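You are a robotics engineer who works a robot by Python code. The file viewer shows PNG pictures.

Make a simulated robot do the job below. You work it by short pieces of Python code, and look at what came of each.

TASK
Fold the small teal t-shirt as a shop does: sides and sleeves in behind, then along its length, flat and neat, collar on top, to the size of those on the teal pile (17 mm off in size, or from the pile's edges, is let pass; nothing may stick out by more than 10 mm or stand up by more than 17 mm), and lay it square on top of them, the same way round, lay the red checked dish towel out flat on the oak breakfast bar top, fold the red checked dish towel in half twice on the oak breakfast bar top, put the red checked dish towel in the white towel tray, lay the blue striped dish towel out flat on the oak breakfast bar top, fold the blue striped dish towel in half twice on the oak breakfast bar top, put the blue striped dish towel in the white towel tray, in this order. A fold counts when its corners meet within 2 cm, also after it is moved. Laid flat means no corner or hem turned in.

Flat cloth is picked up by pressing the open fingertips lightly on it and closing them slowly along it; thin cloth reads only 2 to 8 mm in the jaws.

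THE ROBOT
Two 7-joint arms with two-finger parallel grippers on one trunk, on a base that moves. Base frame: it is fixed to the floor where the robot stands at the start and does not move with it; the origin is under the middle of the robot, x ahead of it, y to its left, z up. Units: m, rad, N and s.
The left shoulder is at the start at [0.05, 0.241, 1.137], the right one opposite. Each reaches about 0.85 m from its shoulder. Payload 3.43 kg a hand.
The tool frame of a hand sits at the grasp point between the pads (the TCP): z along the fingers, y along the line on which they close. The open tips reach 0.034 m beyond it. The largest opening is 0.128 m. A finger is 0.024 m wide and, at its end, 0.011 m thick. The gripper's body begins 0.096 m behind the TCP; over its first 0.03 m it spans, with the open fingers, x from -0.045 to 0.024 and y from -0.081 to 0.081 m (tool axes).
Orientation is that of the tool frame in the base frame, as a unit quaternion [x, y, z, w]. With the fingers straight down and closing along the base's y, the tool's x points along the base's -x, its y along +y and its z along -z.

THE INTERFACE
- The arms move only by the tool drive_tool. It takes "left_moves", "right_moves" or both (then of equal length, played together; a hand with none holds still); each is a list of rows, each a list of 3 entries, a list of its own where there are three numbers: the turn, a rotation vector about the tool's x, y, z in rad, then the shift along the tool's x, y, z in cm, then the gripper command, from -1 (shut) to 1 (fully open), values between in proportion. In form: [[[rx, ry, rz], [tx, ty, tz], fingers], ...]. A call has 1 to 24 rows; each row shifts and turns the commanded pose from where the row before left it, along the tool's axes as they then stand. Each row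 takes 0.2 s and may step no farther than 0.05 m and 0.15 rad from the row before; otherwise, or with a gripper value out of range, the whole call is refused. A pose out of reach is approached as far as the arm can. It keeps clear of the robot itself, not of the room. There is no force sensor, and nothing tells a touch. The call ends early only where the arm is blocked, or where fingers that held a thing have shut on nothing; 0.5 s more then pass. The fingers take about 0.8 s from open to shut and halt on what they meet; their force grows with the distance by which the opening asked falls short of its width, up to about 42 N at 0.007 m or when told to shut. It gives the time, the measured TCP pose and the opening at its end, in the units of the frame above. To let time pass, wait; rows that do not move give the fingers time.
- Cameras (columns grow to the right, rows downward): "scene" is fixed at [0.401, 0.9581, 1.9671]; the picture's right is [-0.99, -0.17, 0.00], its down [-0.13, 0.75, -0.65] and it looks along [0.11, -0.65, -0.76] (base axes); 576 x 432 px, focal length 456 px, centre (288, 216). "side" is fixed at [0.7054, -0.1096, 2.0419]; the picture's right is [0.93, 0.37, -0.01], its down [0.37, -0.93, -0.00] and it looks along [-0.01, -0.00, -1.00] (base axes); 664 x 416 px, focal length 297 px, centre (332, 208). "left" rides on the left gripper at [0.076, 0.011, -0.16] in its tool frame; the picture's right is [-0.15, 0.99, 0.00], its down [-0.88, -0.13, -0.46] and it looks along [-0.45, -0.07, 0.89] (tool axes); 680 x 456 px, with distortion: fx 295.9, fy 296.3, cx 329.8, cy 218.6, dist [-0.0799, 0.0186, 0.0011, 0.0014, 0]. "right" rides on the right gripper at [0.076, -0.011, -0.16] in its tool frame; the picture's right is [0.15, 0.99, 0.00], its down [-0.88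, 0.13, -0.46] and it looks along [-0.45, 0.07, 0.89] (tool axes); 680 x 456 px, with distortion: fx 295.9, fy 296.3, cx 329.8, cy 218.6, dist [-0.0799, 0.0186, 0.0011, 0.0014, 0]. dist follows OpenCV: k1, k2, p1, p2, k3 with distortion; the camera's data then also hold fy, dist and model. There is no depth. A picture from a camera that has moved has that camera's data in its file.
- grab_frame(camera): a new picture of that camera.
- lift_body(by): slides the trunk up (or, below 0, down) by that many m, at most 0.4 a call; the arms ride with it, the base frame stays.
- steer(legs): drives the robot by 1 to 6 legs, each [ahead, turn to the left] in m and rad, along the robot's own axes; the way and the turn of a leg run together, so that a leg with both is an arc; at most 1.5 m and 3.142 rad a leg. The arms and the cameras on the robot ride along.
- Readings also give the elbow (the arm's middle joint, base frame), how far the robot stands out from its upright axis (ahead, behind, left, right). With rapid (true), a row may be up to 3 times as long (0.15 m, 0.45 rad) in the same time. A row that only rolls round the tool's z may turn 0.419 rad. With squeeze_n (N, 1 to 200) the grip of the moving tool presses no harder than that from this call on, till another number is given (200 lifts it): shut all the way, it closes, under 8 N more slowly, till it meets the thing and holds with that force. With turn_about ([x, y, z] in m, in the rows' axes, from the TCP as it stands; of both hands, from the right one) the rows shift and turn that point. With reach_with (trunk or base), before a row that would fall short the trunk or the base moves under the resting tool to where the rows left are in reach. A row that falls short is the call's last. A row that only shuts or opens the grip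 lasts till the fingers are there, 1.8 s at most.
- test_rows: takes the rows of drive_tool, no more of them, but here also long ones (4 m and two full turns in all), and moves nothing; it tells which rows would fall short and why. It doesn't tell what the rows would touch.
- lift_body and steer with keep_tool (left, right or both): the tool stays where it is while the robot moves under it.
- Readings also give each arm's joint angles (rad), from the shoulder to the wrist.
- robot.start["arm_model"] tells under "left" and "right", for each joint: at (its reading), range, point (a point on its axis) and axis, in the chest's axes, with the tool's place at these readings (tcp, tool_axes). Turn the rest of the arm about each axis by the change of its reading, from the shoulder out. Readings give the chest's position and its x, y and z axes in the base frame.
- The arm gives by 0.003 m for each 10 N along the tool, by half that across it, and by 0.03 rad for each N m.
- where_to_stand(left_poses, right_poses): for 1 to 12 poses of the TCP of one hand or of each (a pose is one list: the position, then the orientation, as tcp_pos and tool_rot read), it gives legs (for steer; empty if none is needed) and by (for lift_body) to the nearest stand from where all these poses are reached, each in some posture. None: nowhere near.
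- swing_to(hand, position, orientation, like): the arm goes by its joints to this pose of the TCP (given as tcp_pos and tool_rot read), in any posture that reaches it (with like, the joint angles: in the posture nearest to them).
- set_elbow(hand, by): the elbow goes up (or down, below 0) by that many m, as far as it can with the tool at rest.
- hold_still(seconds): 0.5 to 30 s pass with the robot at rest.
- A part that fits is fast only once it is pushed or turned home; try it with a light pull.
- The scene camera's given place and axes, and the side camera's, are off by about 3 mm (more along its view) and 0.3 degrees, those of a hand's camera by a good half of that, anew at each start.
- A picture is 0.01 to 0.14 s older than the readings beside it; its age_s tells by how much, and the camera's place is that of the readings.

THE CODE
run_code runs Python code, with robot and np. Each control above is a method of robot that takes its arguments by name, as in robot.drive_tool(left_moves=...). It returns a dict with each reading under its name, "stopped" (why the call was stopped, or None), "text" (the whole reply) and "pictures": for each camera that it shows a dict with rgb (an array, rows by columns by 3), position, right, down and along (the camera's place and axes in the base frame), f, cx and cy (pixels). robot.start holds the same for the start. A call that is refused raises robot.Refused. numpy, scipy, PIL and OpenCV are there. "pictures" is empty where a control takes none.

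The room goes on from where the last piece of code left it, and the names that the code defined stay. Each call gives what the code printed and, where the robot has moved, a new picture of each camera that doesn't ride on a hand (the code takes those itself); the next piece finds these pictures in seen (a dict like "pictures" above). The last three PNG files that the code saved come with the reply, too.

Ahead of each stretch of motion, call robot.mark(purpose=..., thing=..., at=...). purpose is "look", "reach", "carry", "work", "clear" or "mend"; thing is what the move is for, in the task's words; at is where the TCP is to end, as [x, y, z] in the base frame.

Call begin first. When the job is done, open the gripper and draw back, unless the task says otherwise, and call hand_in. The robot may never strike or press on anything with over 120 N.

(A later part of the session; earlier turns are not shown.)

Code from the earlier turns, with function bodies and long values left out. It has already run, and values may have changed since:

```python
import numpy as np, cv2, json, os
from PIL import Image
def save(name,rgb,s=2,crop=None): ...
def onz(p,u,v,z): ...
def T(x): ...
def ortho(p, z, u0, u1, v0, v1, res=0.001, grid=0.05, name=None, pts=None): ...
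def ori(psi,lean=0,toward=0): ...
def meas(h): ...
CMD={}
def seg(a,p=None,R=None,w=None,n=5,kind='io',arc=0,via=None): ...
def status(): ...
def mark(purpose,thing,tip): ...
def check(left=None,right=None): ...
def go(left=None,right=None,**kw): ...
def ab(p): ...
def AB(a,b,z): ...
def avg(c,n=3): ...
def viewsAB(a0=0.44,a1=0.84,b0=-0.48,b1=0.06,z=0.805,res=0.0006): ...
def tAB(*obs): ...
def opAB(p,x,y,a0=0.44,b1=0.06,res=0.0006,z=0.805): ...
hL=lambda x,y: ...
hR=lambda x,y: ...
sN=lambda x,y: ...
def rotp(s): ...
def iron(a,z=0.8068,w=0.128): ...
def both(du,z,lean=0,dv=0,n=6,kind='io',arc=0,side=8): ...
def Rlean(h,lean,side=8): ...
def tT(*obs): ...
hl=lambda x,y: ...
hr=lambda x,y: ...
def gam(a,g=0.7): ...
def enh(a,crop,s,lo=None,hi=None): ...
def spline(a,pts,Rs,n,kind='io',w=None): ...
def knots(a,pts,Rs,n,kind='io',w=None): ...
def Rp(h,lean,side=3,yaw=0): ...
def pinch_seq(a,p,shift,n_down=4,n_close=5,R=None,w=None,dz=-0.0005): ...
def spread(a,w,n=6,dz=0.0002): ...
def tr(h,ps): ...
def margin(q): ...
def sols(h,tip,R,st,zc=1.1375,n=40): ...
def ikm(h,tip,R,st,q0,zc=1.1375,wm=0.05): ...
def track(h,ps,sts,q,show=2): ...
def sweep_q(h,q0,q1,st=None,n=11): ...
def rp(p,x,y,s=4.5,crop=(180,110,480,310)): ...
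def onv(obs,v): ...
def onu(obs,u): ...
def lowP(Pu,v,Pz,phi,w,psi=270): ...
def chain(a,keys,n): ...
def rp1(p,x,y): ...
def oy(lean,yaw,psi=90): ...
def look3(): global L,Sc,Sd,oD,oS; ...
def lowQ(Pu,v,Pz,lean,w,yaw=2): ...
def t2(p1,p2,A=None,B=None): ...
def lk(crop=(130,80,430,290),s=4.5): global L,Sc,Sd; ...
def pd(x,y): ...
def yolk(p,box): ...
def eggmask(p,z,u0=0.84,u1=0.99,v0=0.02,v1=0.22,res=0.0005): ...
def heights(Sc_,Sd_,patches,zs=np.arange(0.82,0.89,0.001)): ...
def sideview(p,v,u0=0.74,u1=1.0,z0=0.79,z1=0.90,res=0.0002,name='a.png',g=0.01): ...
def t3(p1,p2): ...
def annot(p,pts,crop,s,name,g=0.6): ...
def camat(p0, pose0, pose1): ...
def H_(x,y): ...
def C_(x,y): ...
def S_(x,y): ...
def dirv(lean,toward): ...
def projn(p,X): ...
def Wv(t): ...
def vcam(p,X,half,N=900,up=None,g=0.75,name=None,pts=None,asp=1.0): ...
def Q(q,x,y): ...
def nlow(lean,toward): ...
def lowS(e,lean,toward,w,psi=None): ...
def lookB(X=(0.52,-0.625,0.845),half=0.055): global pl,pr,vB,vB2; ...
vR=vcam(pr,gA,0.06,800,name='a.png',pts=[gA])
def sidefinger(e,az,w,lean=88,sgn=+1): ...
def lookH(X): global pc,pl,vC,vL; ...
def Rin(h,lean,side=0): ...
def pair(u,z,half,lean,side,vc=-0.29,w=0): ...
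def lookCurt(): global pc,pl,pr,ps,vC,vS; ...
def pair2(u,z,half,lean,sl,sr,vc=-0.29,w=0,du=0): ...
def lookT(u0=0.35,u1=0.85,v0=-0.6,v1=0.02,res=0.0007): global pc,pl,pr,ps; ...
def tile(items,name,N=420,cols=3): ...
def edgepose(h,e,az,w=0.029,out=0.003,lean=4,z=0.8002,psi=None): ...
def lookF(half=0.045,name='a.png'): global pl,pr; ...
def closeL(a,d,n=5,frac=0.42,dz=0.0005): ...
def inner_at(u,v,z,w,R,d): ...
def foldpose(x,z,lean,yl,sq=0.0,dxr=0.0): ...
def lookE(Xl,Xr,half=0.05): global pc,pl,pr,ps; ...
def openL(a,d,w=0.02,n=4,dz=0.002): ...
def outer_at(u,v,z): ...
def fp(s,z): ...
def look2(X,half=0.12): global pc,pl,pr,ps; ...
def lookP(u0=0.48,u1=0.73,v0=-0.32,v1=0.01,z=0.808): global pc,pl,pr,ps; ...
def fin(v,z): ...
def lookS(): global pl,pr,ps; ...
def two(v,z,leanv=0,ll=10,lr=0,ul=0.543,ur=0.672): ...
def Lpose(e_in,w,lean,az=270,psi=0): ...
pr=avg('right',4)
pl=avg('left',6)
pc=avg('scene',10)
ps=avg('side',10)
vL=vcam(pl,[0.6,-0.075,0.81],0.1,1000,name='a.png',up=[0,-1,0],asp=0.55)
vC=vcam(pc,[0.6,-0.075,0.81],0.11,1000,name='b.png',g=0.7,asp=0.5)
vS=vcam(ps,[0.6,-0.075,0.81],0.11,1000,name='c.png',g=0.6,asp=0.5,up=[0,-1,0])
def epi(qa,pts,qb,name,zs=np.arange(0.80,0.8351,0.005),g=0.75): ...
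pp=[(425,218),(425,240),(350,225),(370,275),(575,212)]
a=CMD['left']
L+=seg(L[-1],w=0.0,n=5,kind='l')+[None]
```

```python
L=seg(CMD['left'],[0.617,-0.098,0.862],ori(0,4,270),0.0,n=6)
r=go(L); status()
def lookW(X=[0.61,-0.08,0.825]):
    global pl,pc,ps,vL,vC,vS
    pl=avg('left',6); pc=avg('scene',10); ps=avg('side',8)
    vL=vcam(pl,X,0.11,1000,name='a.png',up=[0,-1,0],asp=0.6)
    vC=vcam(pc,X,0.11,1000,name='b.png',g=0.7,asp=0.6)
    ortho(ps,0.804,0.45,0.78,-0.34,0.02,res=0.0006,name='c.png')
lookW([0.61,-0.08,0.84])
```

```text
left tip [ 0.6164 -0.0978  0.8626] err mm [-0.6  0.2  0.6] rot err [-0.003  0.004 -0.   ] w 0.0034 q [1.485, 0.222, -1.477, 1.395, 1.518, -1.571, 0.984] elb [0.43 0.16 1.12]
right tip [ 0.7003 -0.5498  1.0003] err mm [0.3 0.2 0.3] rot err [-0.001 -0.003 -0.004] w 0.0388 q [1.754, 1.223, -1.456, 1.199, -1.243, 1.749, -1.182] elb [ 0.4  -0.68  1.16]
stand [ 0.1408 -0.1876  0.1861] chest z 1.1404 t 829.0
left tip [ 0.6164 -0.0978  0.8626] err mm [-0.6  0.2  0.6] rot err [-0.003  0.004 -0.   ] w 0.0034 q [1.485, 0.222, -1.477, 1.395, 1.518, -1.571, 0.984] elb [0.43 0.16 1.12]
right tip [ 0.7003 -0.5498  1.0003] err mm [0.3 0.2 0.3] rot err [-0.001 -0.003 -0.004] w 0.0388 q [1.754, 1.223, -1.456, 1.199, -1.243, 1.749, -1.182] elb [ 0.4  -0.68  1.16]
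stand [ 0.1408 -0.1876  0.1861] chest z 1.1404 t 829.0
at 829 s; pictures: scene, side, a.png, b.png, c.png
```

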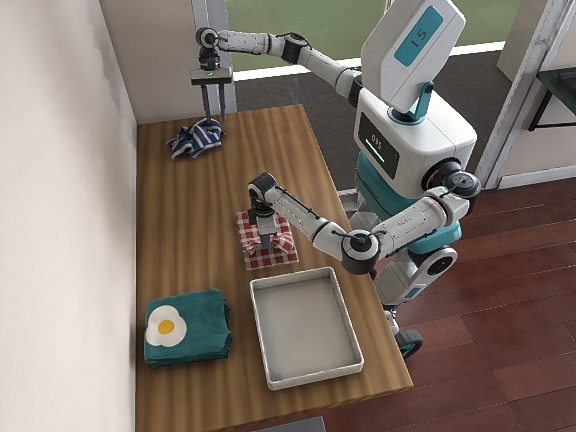

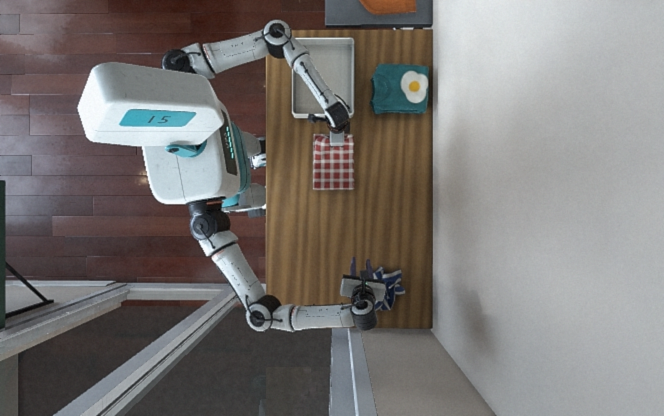

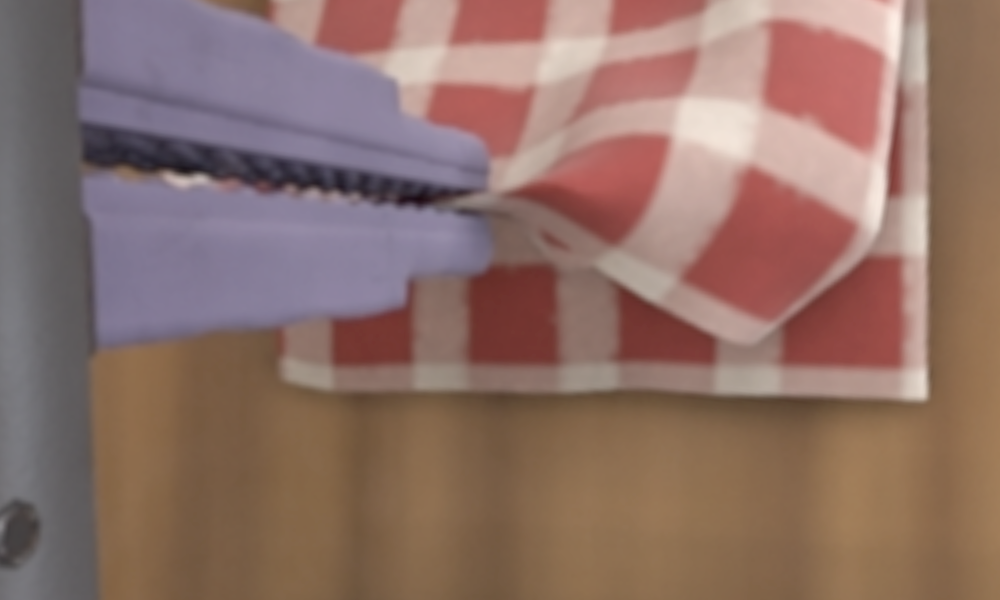

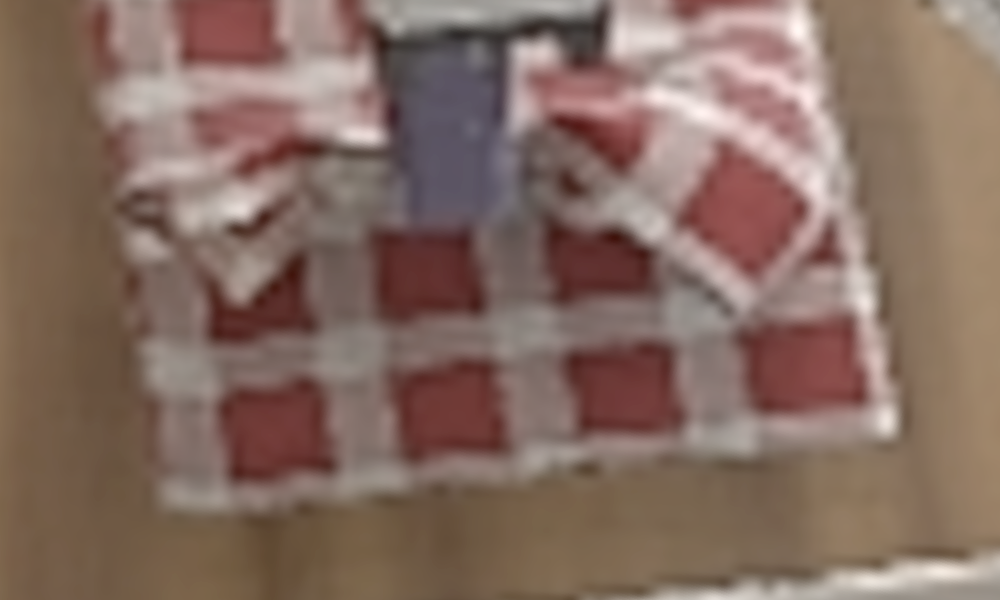

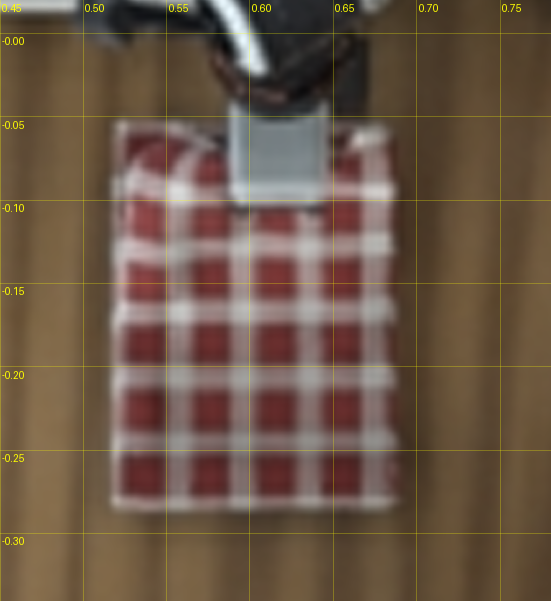

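```python
vS=vcam(ps,[0.61,-0.08,0.84],0.11,1000,name='c.png',g=0.6,asp=0.6,up=[0,-1,0])
print('near',tT(Q(vL,745,343),Q(vC,745,312)))
print('near stripe1 crease',tT(Q(vL,878,230),Q(vC,825,205)))
for nm,p_ in (('p3',(240,302)),('p4',(235,222)),('p4 edge',(175,215)),('edge s1',(125,195))):
    print(nm,[T(onz(vC,*p_,z)).round(4) for z in (0.83,0.84,0.85,0.86,0.87)])
epi(vC,[(240,302),(235,222),(175,215),(125,195)],vS,'b.png',zs=np.arange(0.82,0.881,0.01),g=0.6)
save('a.png',gam(pl['rgb'],0.8)[100:330,200:480],3.5)
```

```text
near (array([ 0.5573, -0.0705,  0.838 ]), [0.0004, 0.0004])
near stripe1 crease (array([ 0.5335, -0.0931,  0.8428]), [0.0017, 0.0017])
p3 [array([ 0.6661, -0.0951,  0.83  ]), array([ 0.6667, -0.0877,  0.84  ]), array([ 0.6672, -0.0804,  0.85  ]), array([ 0.6678, -0.0731,  0.86  ]), array([ 0.6683, -0.0657,  0.87  ])]
p4 [array([ 0.6645, -0.1173,  0.83  ]), array([ 0.6651, -0.1098,  0.84  ]), array([ 0.6657, -0.1023,  0.85  ]), array([ 0.6662, -0.0947,  0.86  ]), array([ 0.6668, -0.0872,  0.87  ])]
p4 edge [array([ 0.6776, -0.1212,  0.83  ]), array([ 0.6781, -0.1136,  0.84  ]), array([ 0.6785, -0.1061,  0.85  ]), array([ 0.679 , -0.0985,  0.86  ]), array([ 0.6794, -0.091 ,  0.87  ])]
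edge s1 [array([ 0.6881, -0.1284,  0.83  ]), array([ 0.6884, -0.1208,  0.84  ]), array([ 0.6888, -0.1132,  0.85  ]), array([ 0.6892, -0.1056,  0.86  ]), array([ 0.6895, -0.0979,  0.87  ])]
at 829 s; pictures: c.png, b.png, a.png
```

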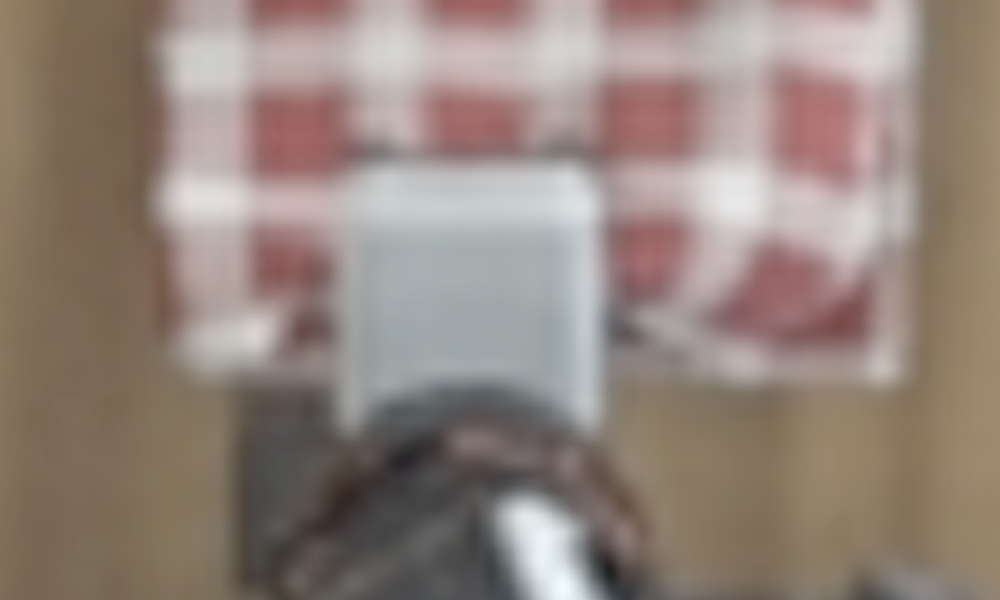

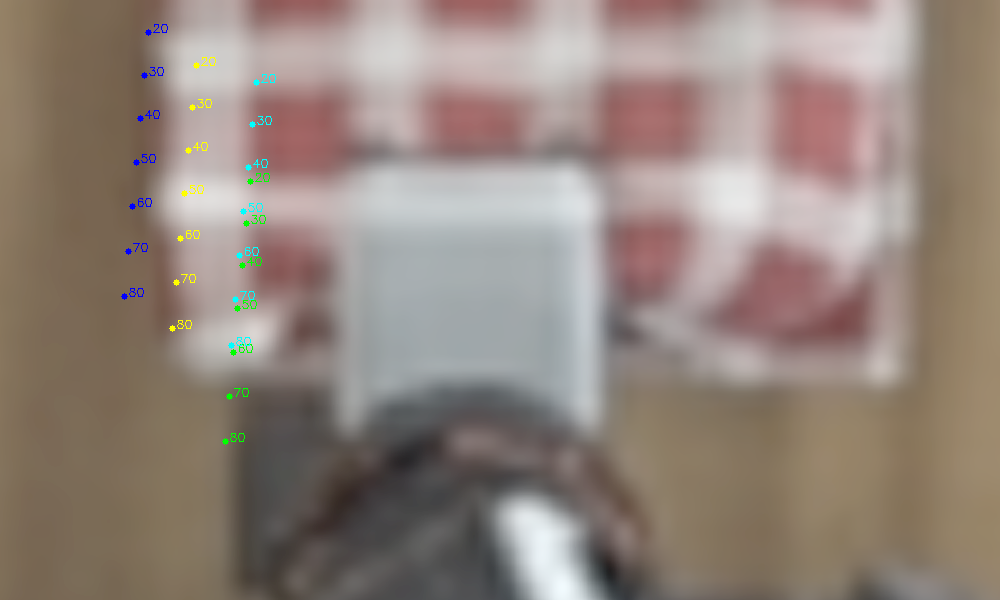

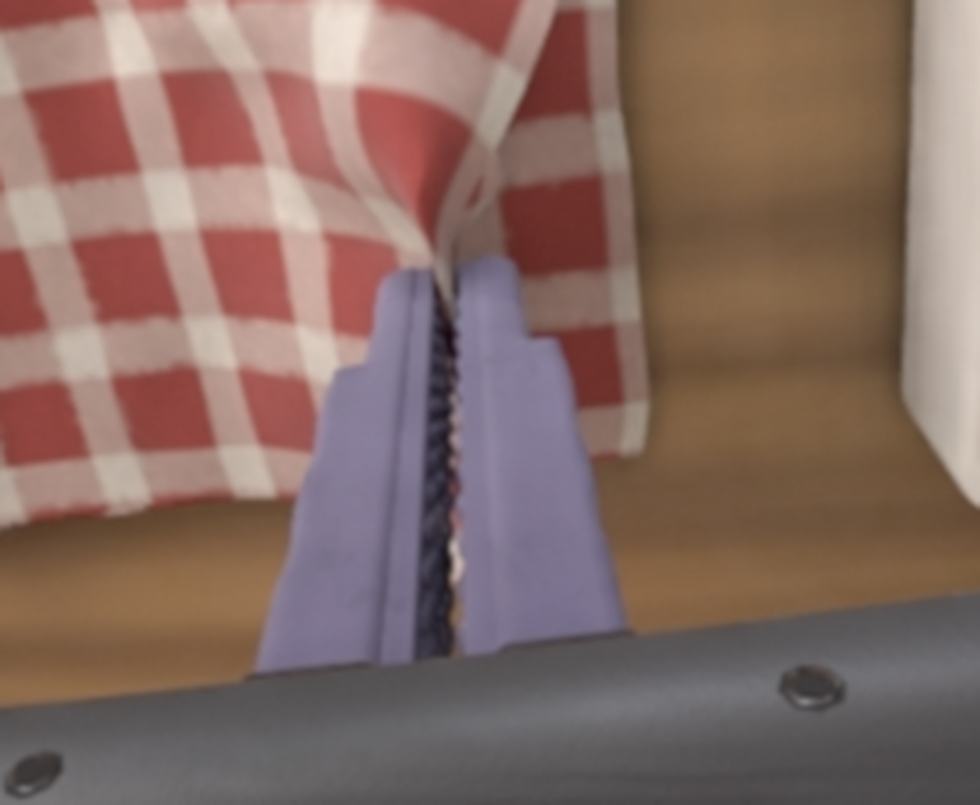

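```python
mark('work','red checked dish towel',[0.616,-0.079,0.811])
a=CMD['left']
L=knots(a,[[0.603,-0.088,0.846],[0.599,-0.081,0.829],[0.609,-0.080,0.818],[0.616,-0.080,0.811]],[ori(0,l,270) for l in (4,6,8,10)],10)
r=go(L); status()
lookW([0.61,-0.08,0.815])
```

```text
left tip [ 0.6148 -0.0791  0.8118] err mm [-1.2  0.9  0.8] rot err [0.004 0.003 0.003] w 0.0034 q [1.386, 0.337, -1.499, 1.443, 1.501, -1.424, 0.911] elb [0.42 0.19 1.08]
right tip [ 0.7004 -0.5497  1.0003] err mm [0.4 0.3 0.3] rot err [-0.001 -0.003 -0.004] w 0.0388 q [1.759, 1.222, -1.454, 1.197, -1.243, 1.752, -1.18] elb [ 0.4  -0.67  1.16]
stand [ 0.1408 -0.1876  0.1861] chest z 1.1386 t 831.3
left tip [ 0.6148 -0.0791  0.8118] err mm [-1.2  0.9  0.8] rot err [0.004 0.003 0.003] w 0.0034 q [1.386, 0.337, -1.499, 1.443, 1.501, -1.424, 0.911] elb [0.42 0.19 1.08]
right tip [ 0.7004 -0.5497  1.0003] err mm [0.4 0.3 0.3] rot err [-0.001 -0.003 -0.004] w 0.0388 q [1.759, 1.222, -1.454, 1.197, -1.243, 1.752, -1.18] elb [ 0.4  -0.67  1.16]
stand [ 0.1408 -0.1876  0.1861] chest z 1.1386 t 831.3
at 831 s; pictures: scene, side, a.png, b.png, c.png
```

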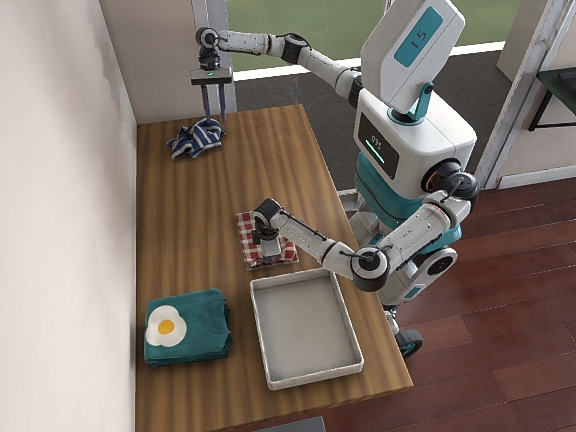

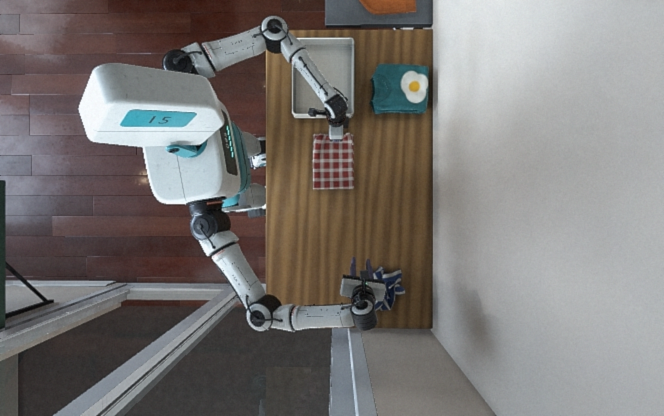

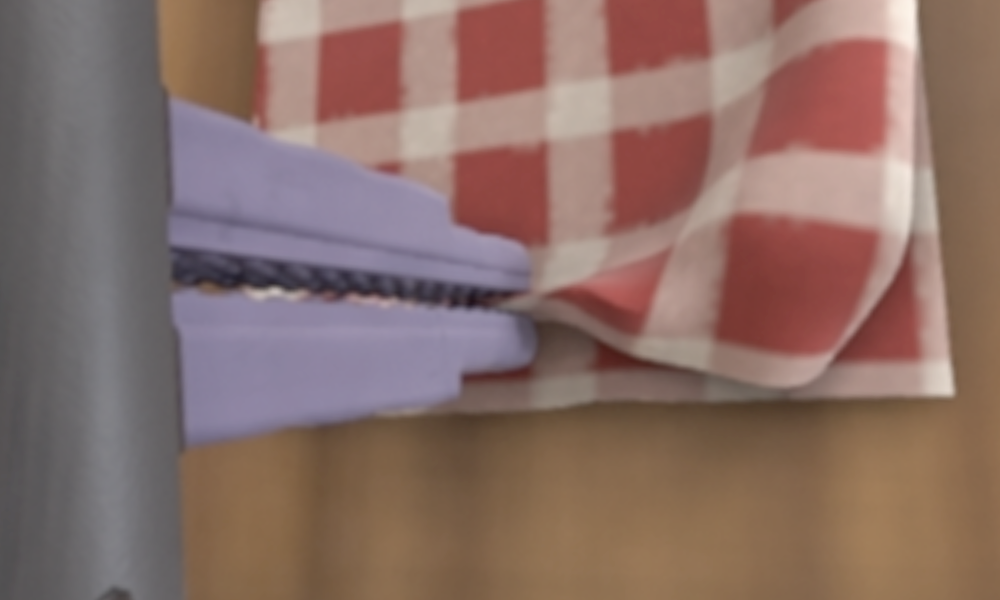

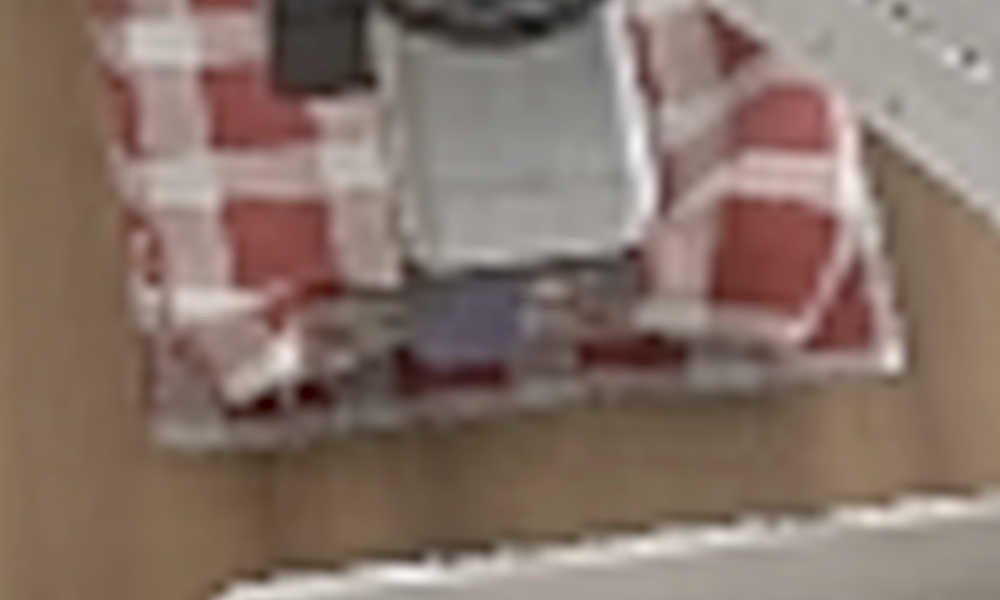

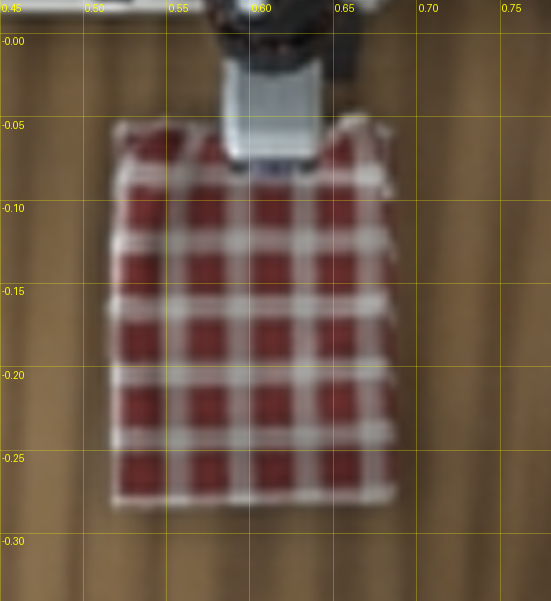

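```python
mark('work','red checked dish towel',[0.616,-0.045,0.808])
a=CMD['left']
L=seg(a,[0.616,-0.068,0.811],ori(0,4,270),0.025,n=4,kind='l')
L+=seg(L[-1],[0.616,-0.044,0.8075],ori(0,0,270),0.025,n=5)
r=go(L); status()
lookW([0.61,-0.08,0.815])
```

```text
left tip [ 0.6151 -0.0435  0.8086] err mm [-0.9  0.5  1.1] rot err [ 0.002 -0.     0.001] w 0.0245 q [1.429, 0.311, -1.56, 1.433, 1.442, -1.522, 0.939] elb [0.42 0.19 1.1 ]
right tip [ 0.7003 -0.5497  1.0004] err mm [0.3 0.3 0.4] rot err [-0.001 -0.003 -0.004] w 0.0388 q [1.759, 1.222, -1.454, 1.197, -1.243, 1.752, -1.18] elb [ 0.4  -0.67  1.16]
stand [ 0.1408 -0.1876  0.1861] chest z 1.1386 t 833.4
left tip [ 0.6151 -0.0435  0.8086] err mm [-0.9  0.5  1.1] rot err [ 0.002 -0.     0.001] w 0.0245 q [1.429, 0.311, -1.56, 1.433, 1.442, -1.522, 0.939] elb [0.42 0.19 1.1 ]
right tip [ 0.7003 -0.5497  1.0004] err mm [0.3 0.3 0.4] rot err [-0.001 -0.003 -0.004] w 0.0388 q [1.759, 1.222, -1.454, 1.197, -1.243, 1.752, -1.18] elb [ 0.4  -0.67  1.16]
stand [ 0.1408 -0.1876  0.1861] chest z 1.1386 t 833.4
at 833 s; pictures: scene, side, a.png, b.png, c.png
```

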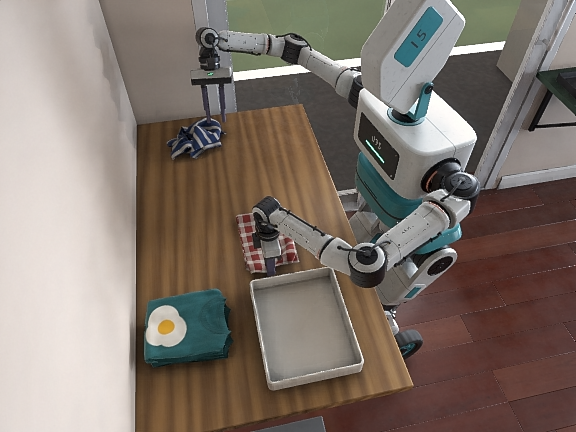

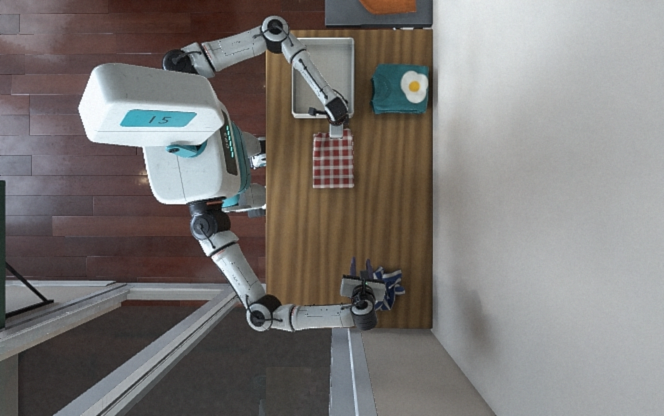

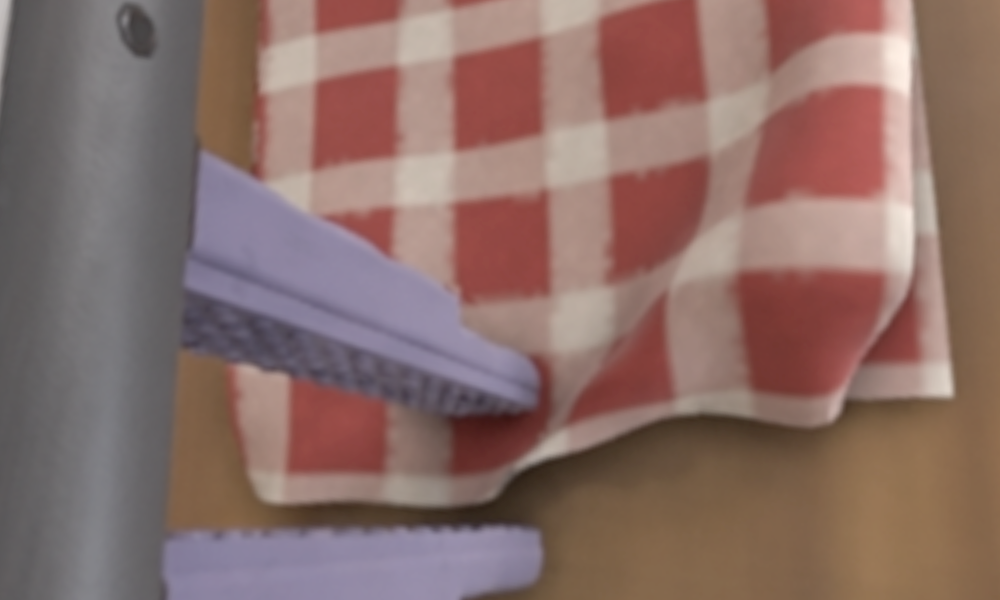

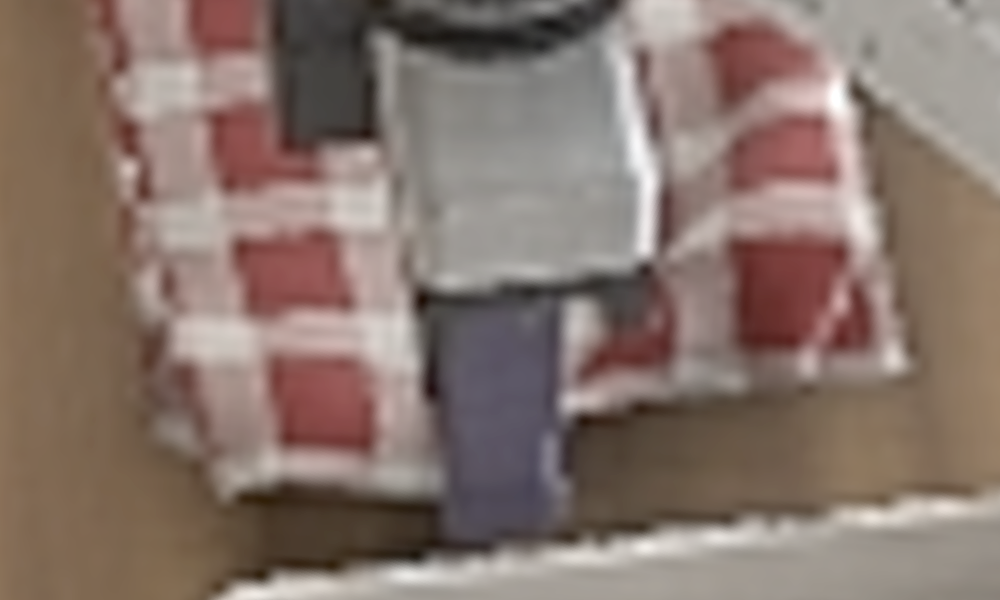

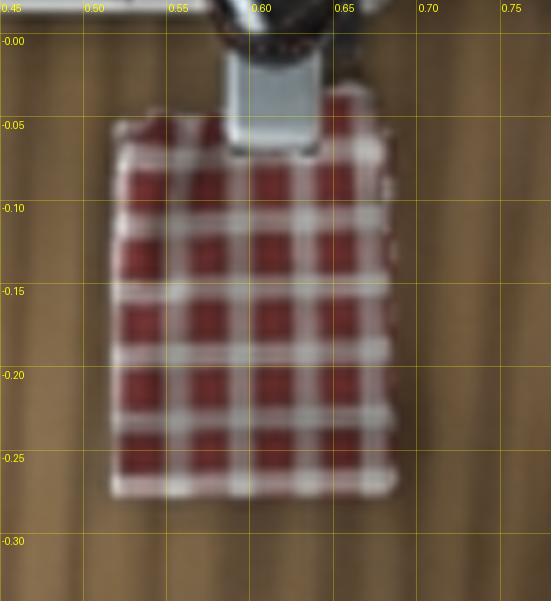

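```python
a=CMD['left']; b=CMD['right']
l1,r1=two(-0.05,0.87,0,10,0,0.548,0.668)
L=seg(a,[0.615,-0.044,0.84],n=3)
L+=seg(L[-1],*l1,n=9)
R_=seg(b,*r1,n=12)
path=[(-0.06,0.805,0),(-0.10,0.90,10),(-0.18,0.975,20),(-0.27,1.01,28),(-0.32,1.0,32),(-0.34,0.96,32),(-0.25,0.91,25),(-0.12,0.84,15),(-0.08,0.812,10)]
LL=[L[2],L[-1]]+[two(v,z,lv,10,0,0.545,0.670)[0] for v,z,lv in path]
RR=[R_[2],R_[-1]]+[two(v,z,lv,10,0,0.545,0.670)[1] for v,z,lv in path]
print(check(LL,RR))
print(check(L,R_))
```

```text
every row is in reach
every row is in reach
at 833 s; pictures: scene, side
```

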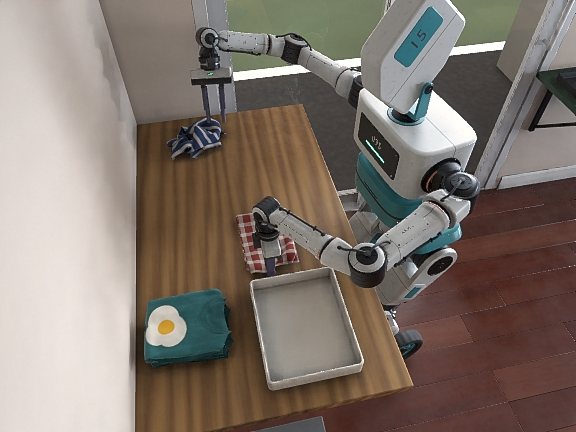

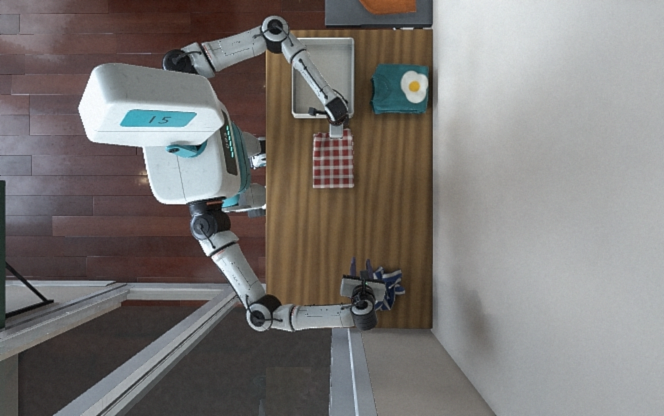

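```python
mark('mend','red checked dish towel',l1[0])
r=go(L,R_); status()
def lookB(X=[0.61,-0.07,0.81],half=0.11):
    global pl,pr,pc,ps,vL,vR,vC,vS
    pl=avg('left',5); pr=avg('right',5); pc=avg('scene',10); ps=avg('side',8)
    vL=vcam(pl,X,half,1000,name='a.png',up=[0,-1,0],asp=0.6)
    vR=vcam(pr,X,half,1000,name='b.png',up=[0,-1,0],asp=0.6)
    vC=vcam(pc,X,half,1000,name='c.png',g=0.7,asp=0.6)
lookB()
```

```text
left tip [ 0.5468 -0.0498  0.8706] err mm [-1.2  0.2  0.6] rot err [ 0.003 -0.001  0.001] w 0.0306 q [1.515, 0.482, -1.522, 1.963, 1.363, -1.566, 1.293] elb [0.4  0.23 1.12]
right tip [ 0.6688 -0.0502  0.87  ] err mm [ 0.8 -0.2  0. ] rot err [-0.006  0.001 -0.007] w 0.0296 q [1.621, -0.101, -1.681, 0.848, -1.459, 1.524, 1.136] elb [ 0.52 -0.31  1.15]
stand [ 0.1408 -0.1877  0.1861] chest z 1.1404 t 837.6
left tip [ 0.5468 -0.0498  0.8706] err mm [-1.2  0.2  0.6] rot err [ 0.003 -0.001  0.001] w 0.0306 q [1.515, 0.482, -1.522, 1.963, 1.363, -1.566, 1.293] elb [0.4  0.23 1.12]
right tip [ 0.6688 -0.0502  0.87  ] err mm [ 0.8 -0.2  0. ] rot err [-0.006  0.001 -0.007] w 0.0296 q [1.621, -0.101, -1.681, 0.848, -1.459, 1.524, 1.136] elb [ 0.52 -0.31  1.15]
stand [ 0.1408 -0.1877  0.1861] chest z 1.1404 t 837.6
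at 838 s; pictures: scene, side, a.png, b.png, c.png
```

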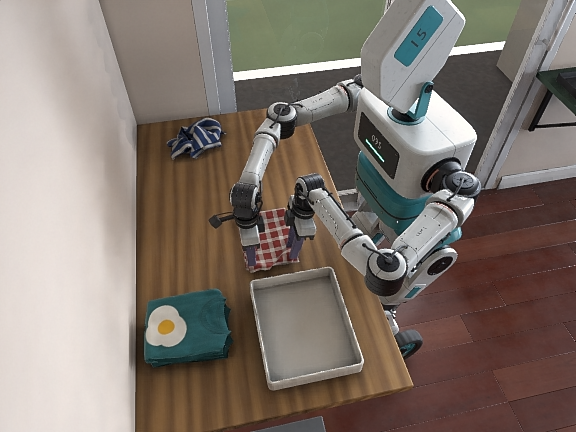

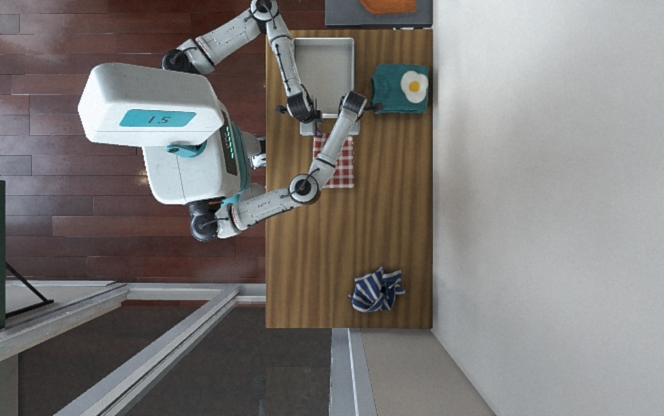

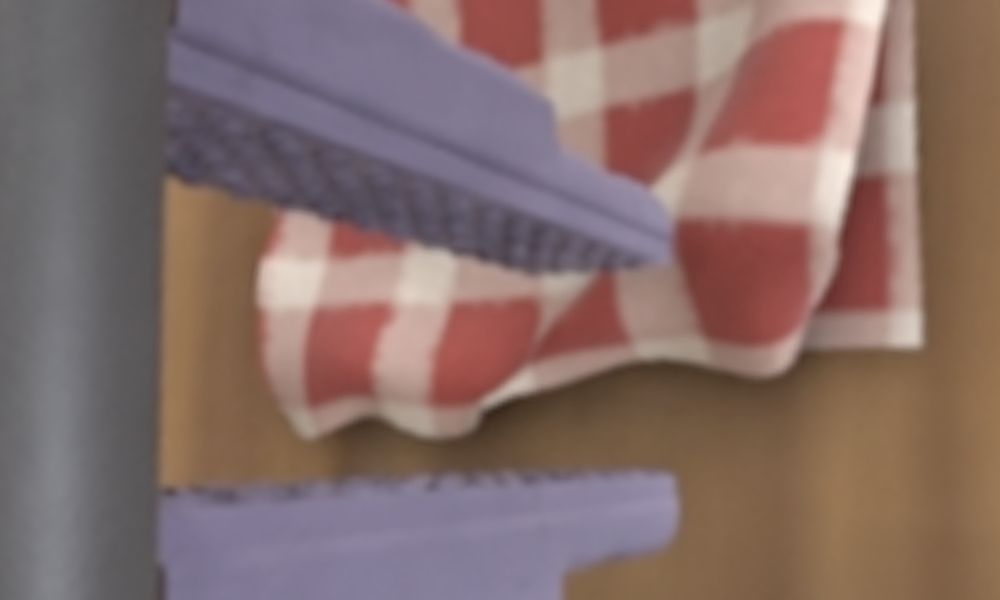

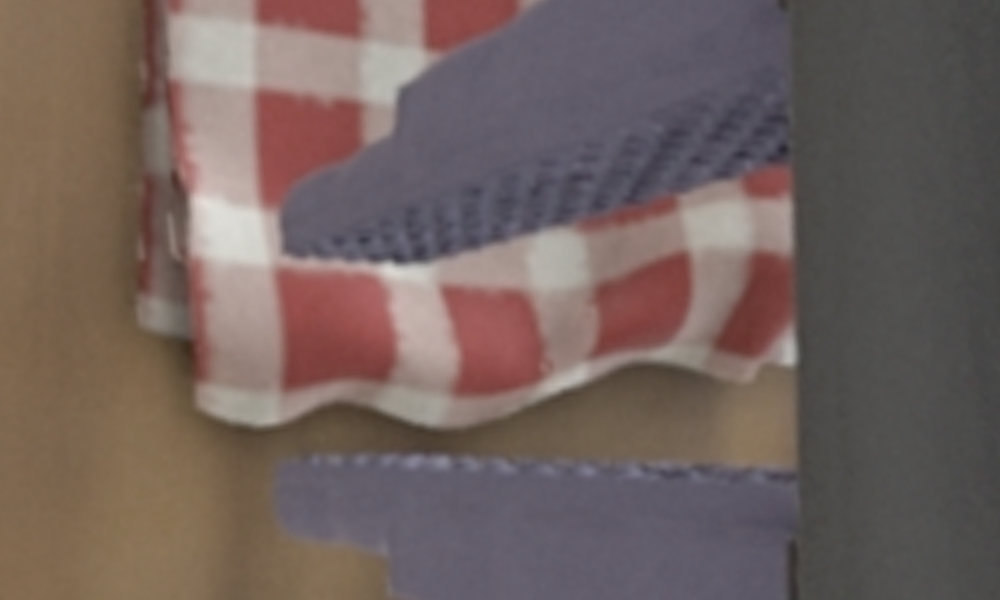

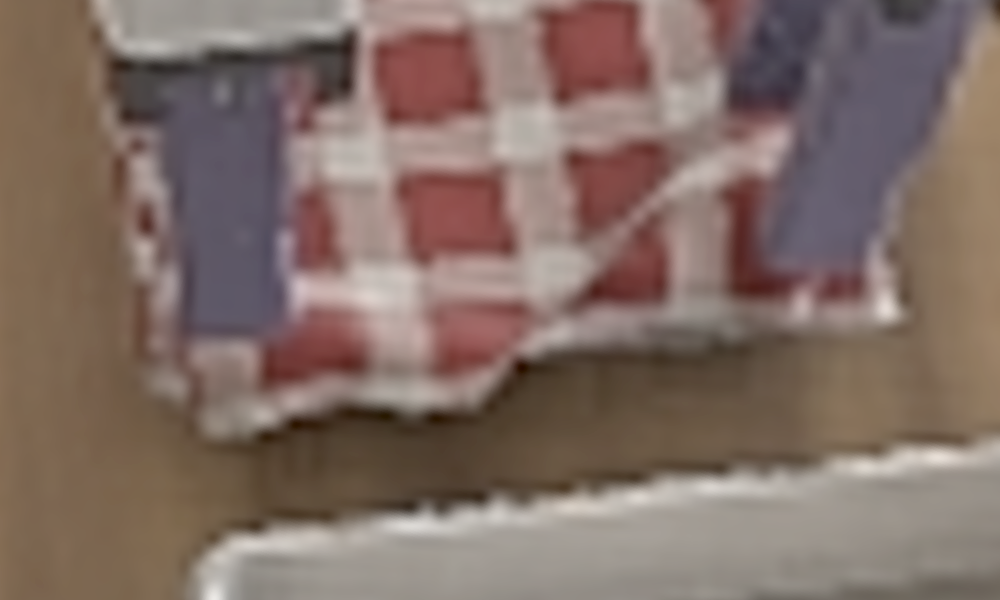

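```python
print('near corner',tT(Q(vL,783,374),Q(vR,752,380),Q(vC,806,320)))
print('near corner LR',tT(Q(vL,783,374),Q(vR,752,380)))
print('hem s.558',tT(Q(vL,672,360),Q(vR,690,365)))
print('hem s.597',tT(Q(vL,510,402),Q(vR,563,388)))
print('hem s.637',tT(Q(vL,405,432),Q(vR,425,426)))
print('far corner p4',tT(Q(vL,306,438),Q(vR,195,404)))
print('s1 x .558',tT(Q(vL,690,190),Q(vR,718,220)))
print('s1 x .637',tT(Q(vL,425,278),Q(vR,412,275)))
print('s1 x .675',tT(Q(vL,292,280),Q(vR,235,232)))
print('low near',T(onz(vL,924,347,0.803)),'low far',T(onz(vR,137,328,0.803)))
vcam(pc,[0.61,-0.05,0.81],0.09,1000,name='a.png',g=0.5,asp=0.4)
vcam(pr,[0.675,-0.065,0.81],0.04,800,name='b.png',g=0.55,up=[0,0,1])
vcam(pl,[0.54,-0.065,0.81],0.045,800,name='c.png',g=0.6,up=[0,0,1])
```

```text
near corner (array([ 0.5435, -0.0528,  0.8127]), [0.0014, 0.0012, 0.0013])
near corner LR (array([ 0.5426, -0.0527,  0.8126]), [0.0011, 0.0011])
hem s.558 (array([ 0.5639, -0.0557,  0.8167]), [0.0009, 0.0009])
hem s.597 (array([ 0.6001, -0.0488,  0.8202]), [0.0016, 0.0016])
hem s.637 (array([ 0.6311, -0.0417,  0.8169]), [0.0005, 0.0005])
far corner p4 (array([ 0.6751, -0.0432,  0.8028]), [0.0033, 0.0033])
s1 x .558 (array([ 0.5578, -0.0889,  0.82  ]), [0.0016, 0.0016])
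s1 x .637 (array([ 0.6311, -0.0753,  0.81  ]), [0.001, 0.001])
s1 x .675 (array([ 0.6708, -0.0792,  0.813 ]), [0.0008, 0.0008])
low near [ 0.519  -0.0563  0.803 ] low far [ 0.6871 -0.0612  0.803 ]
at 838 s; pictures: a.png, b.png, c.png
```

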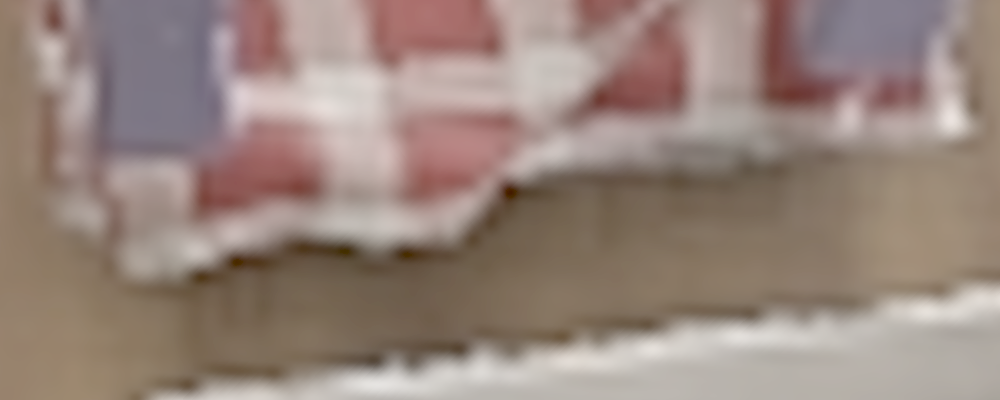

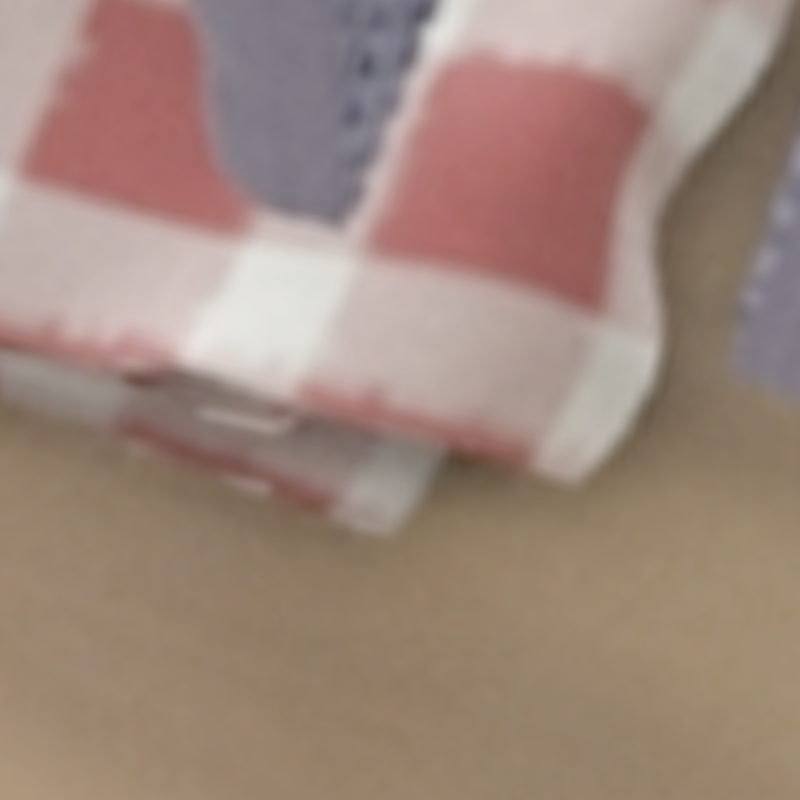

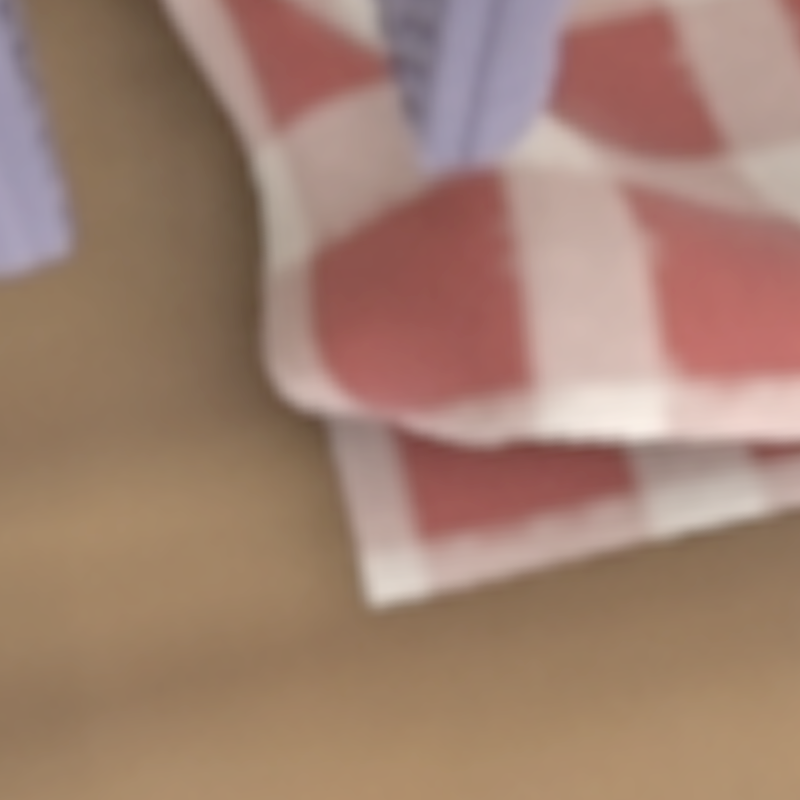

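```python
mark('mend','red checked dish towel',[0.551,-0.075,0.807])
a=CMD['left']
lp=two(-0.060,0.8068,0,10,0,0.551,0.668)[0]; lp=(lp[0],lp[1],0.034)
L=seg(a,*lp,n=6)
r=go(L)
pl=avg('left',3); vcam(pl,[0.545,-0.06,0.81],0.05,800,name='a.png',up=[0,-1,0])
pr=avg('right',3); vcam(pr,[0.58,-0.06,0.81],0.09,800,name='b.png',up=[0,-1,0])
pc=avg('scene',8); vcam(pc,[0.6,-0.06,0.81],0.1,1000,name='c.png',g=0.6,asp=0.5)
status()
```

```text
left tip [ 0.5499 -0.0595  0.8079] err mm [-1.1  0.5  1.1] rot err [ 0.003 -0.001  0.001] w 0.0334 q [1.421, 0.445, -1.62, 1.915, 1.232, -1.466, 1.311] elb [0.4  0.22 1.1 ]
right tip [ 0.6689 -0.05    0.8704] err mm [0.9 0.  0.4] rot err [-0.004  0.001 -0.005] w 0.0296 q [1.623, -0.099, -1.679, 0.852, -1.459, 1.522, 1.134] elb [ 0.52 -0.31  1.15]
stand [ 0.1408 -0.1876  0.1861] chest z 1.1395 t 839.2
left tip [ 0.5499 -0.0595  0.8079] err mm [-1.1  0.5  1.1] rot err [ 0.003 -0.001  0.001] w 0.0334 q [1.421, 0.445, -1.62, 1.915, 1.232, -1.466, 1.311] elb [0.4  0.22 1.1 ]
right tip [ 0.6689 -0.05    0.8704] err mm [0.9 0.  0.4] rot err [-0.004  0.001 -0.005] w 0.0296 q [1.623, -0.099, -1.679, 0.852, -1.459, 1.522, 1.134] elb [ 0.52 -0.31  1.15]
stand [ 0.1408 -0.1876  0.1861] chest z 1.1395 t 839.2
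at 839 s; pictures: scene, side, a.png, b.png, c.png
```

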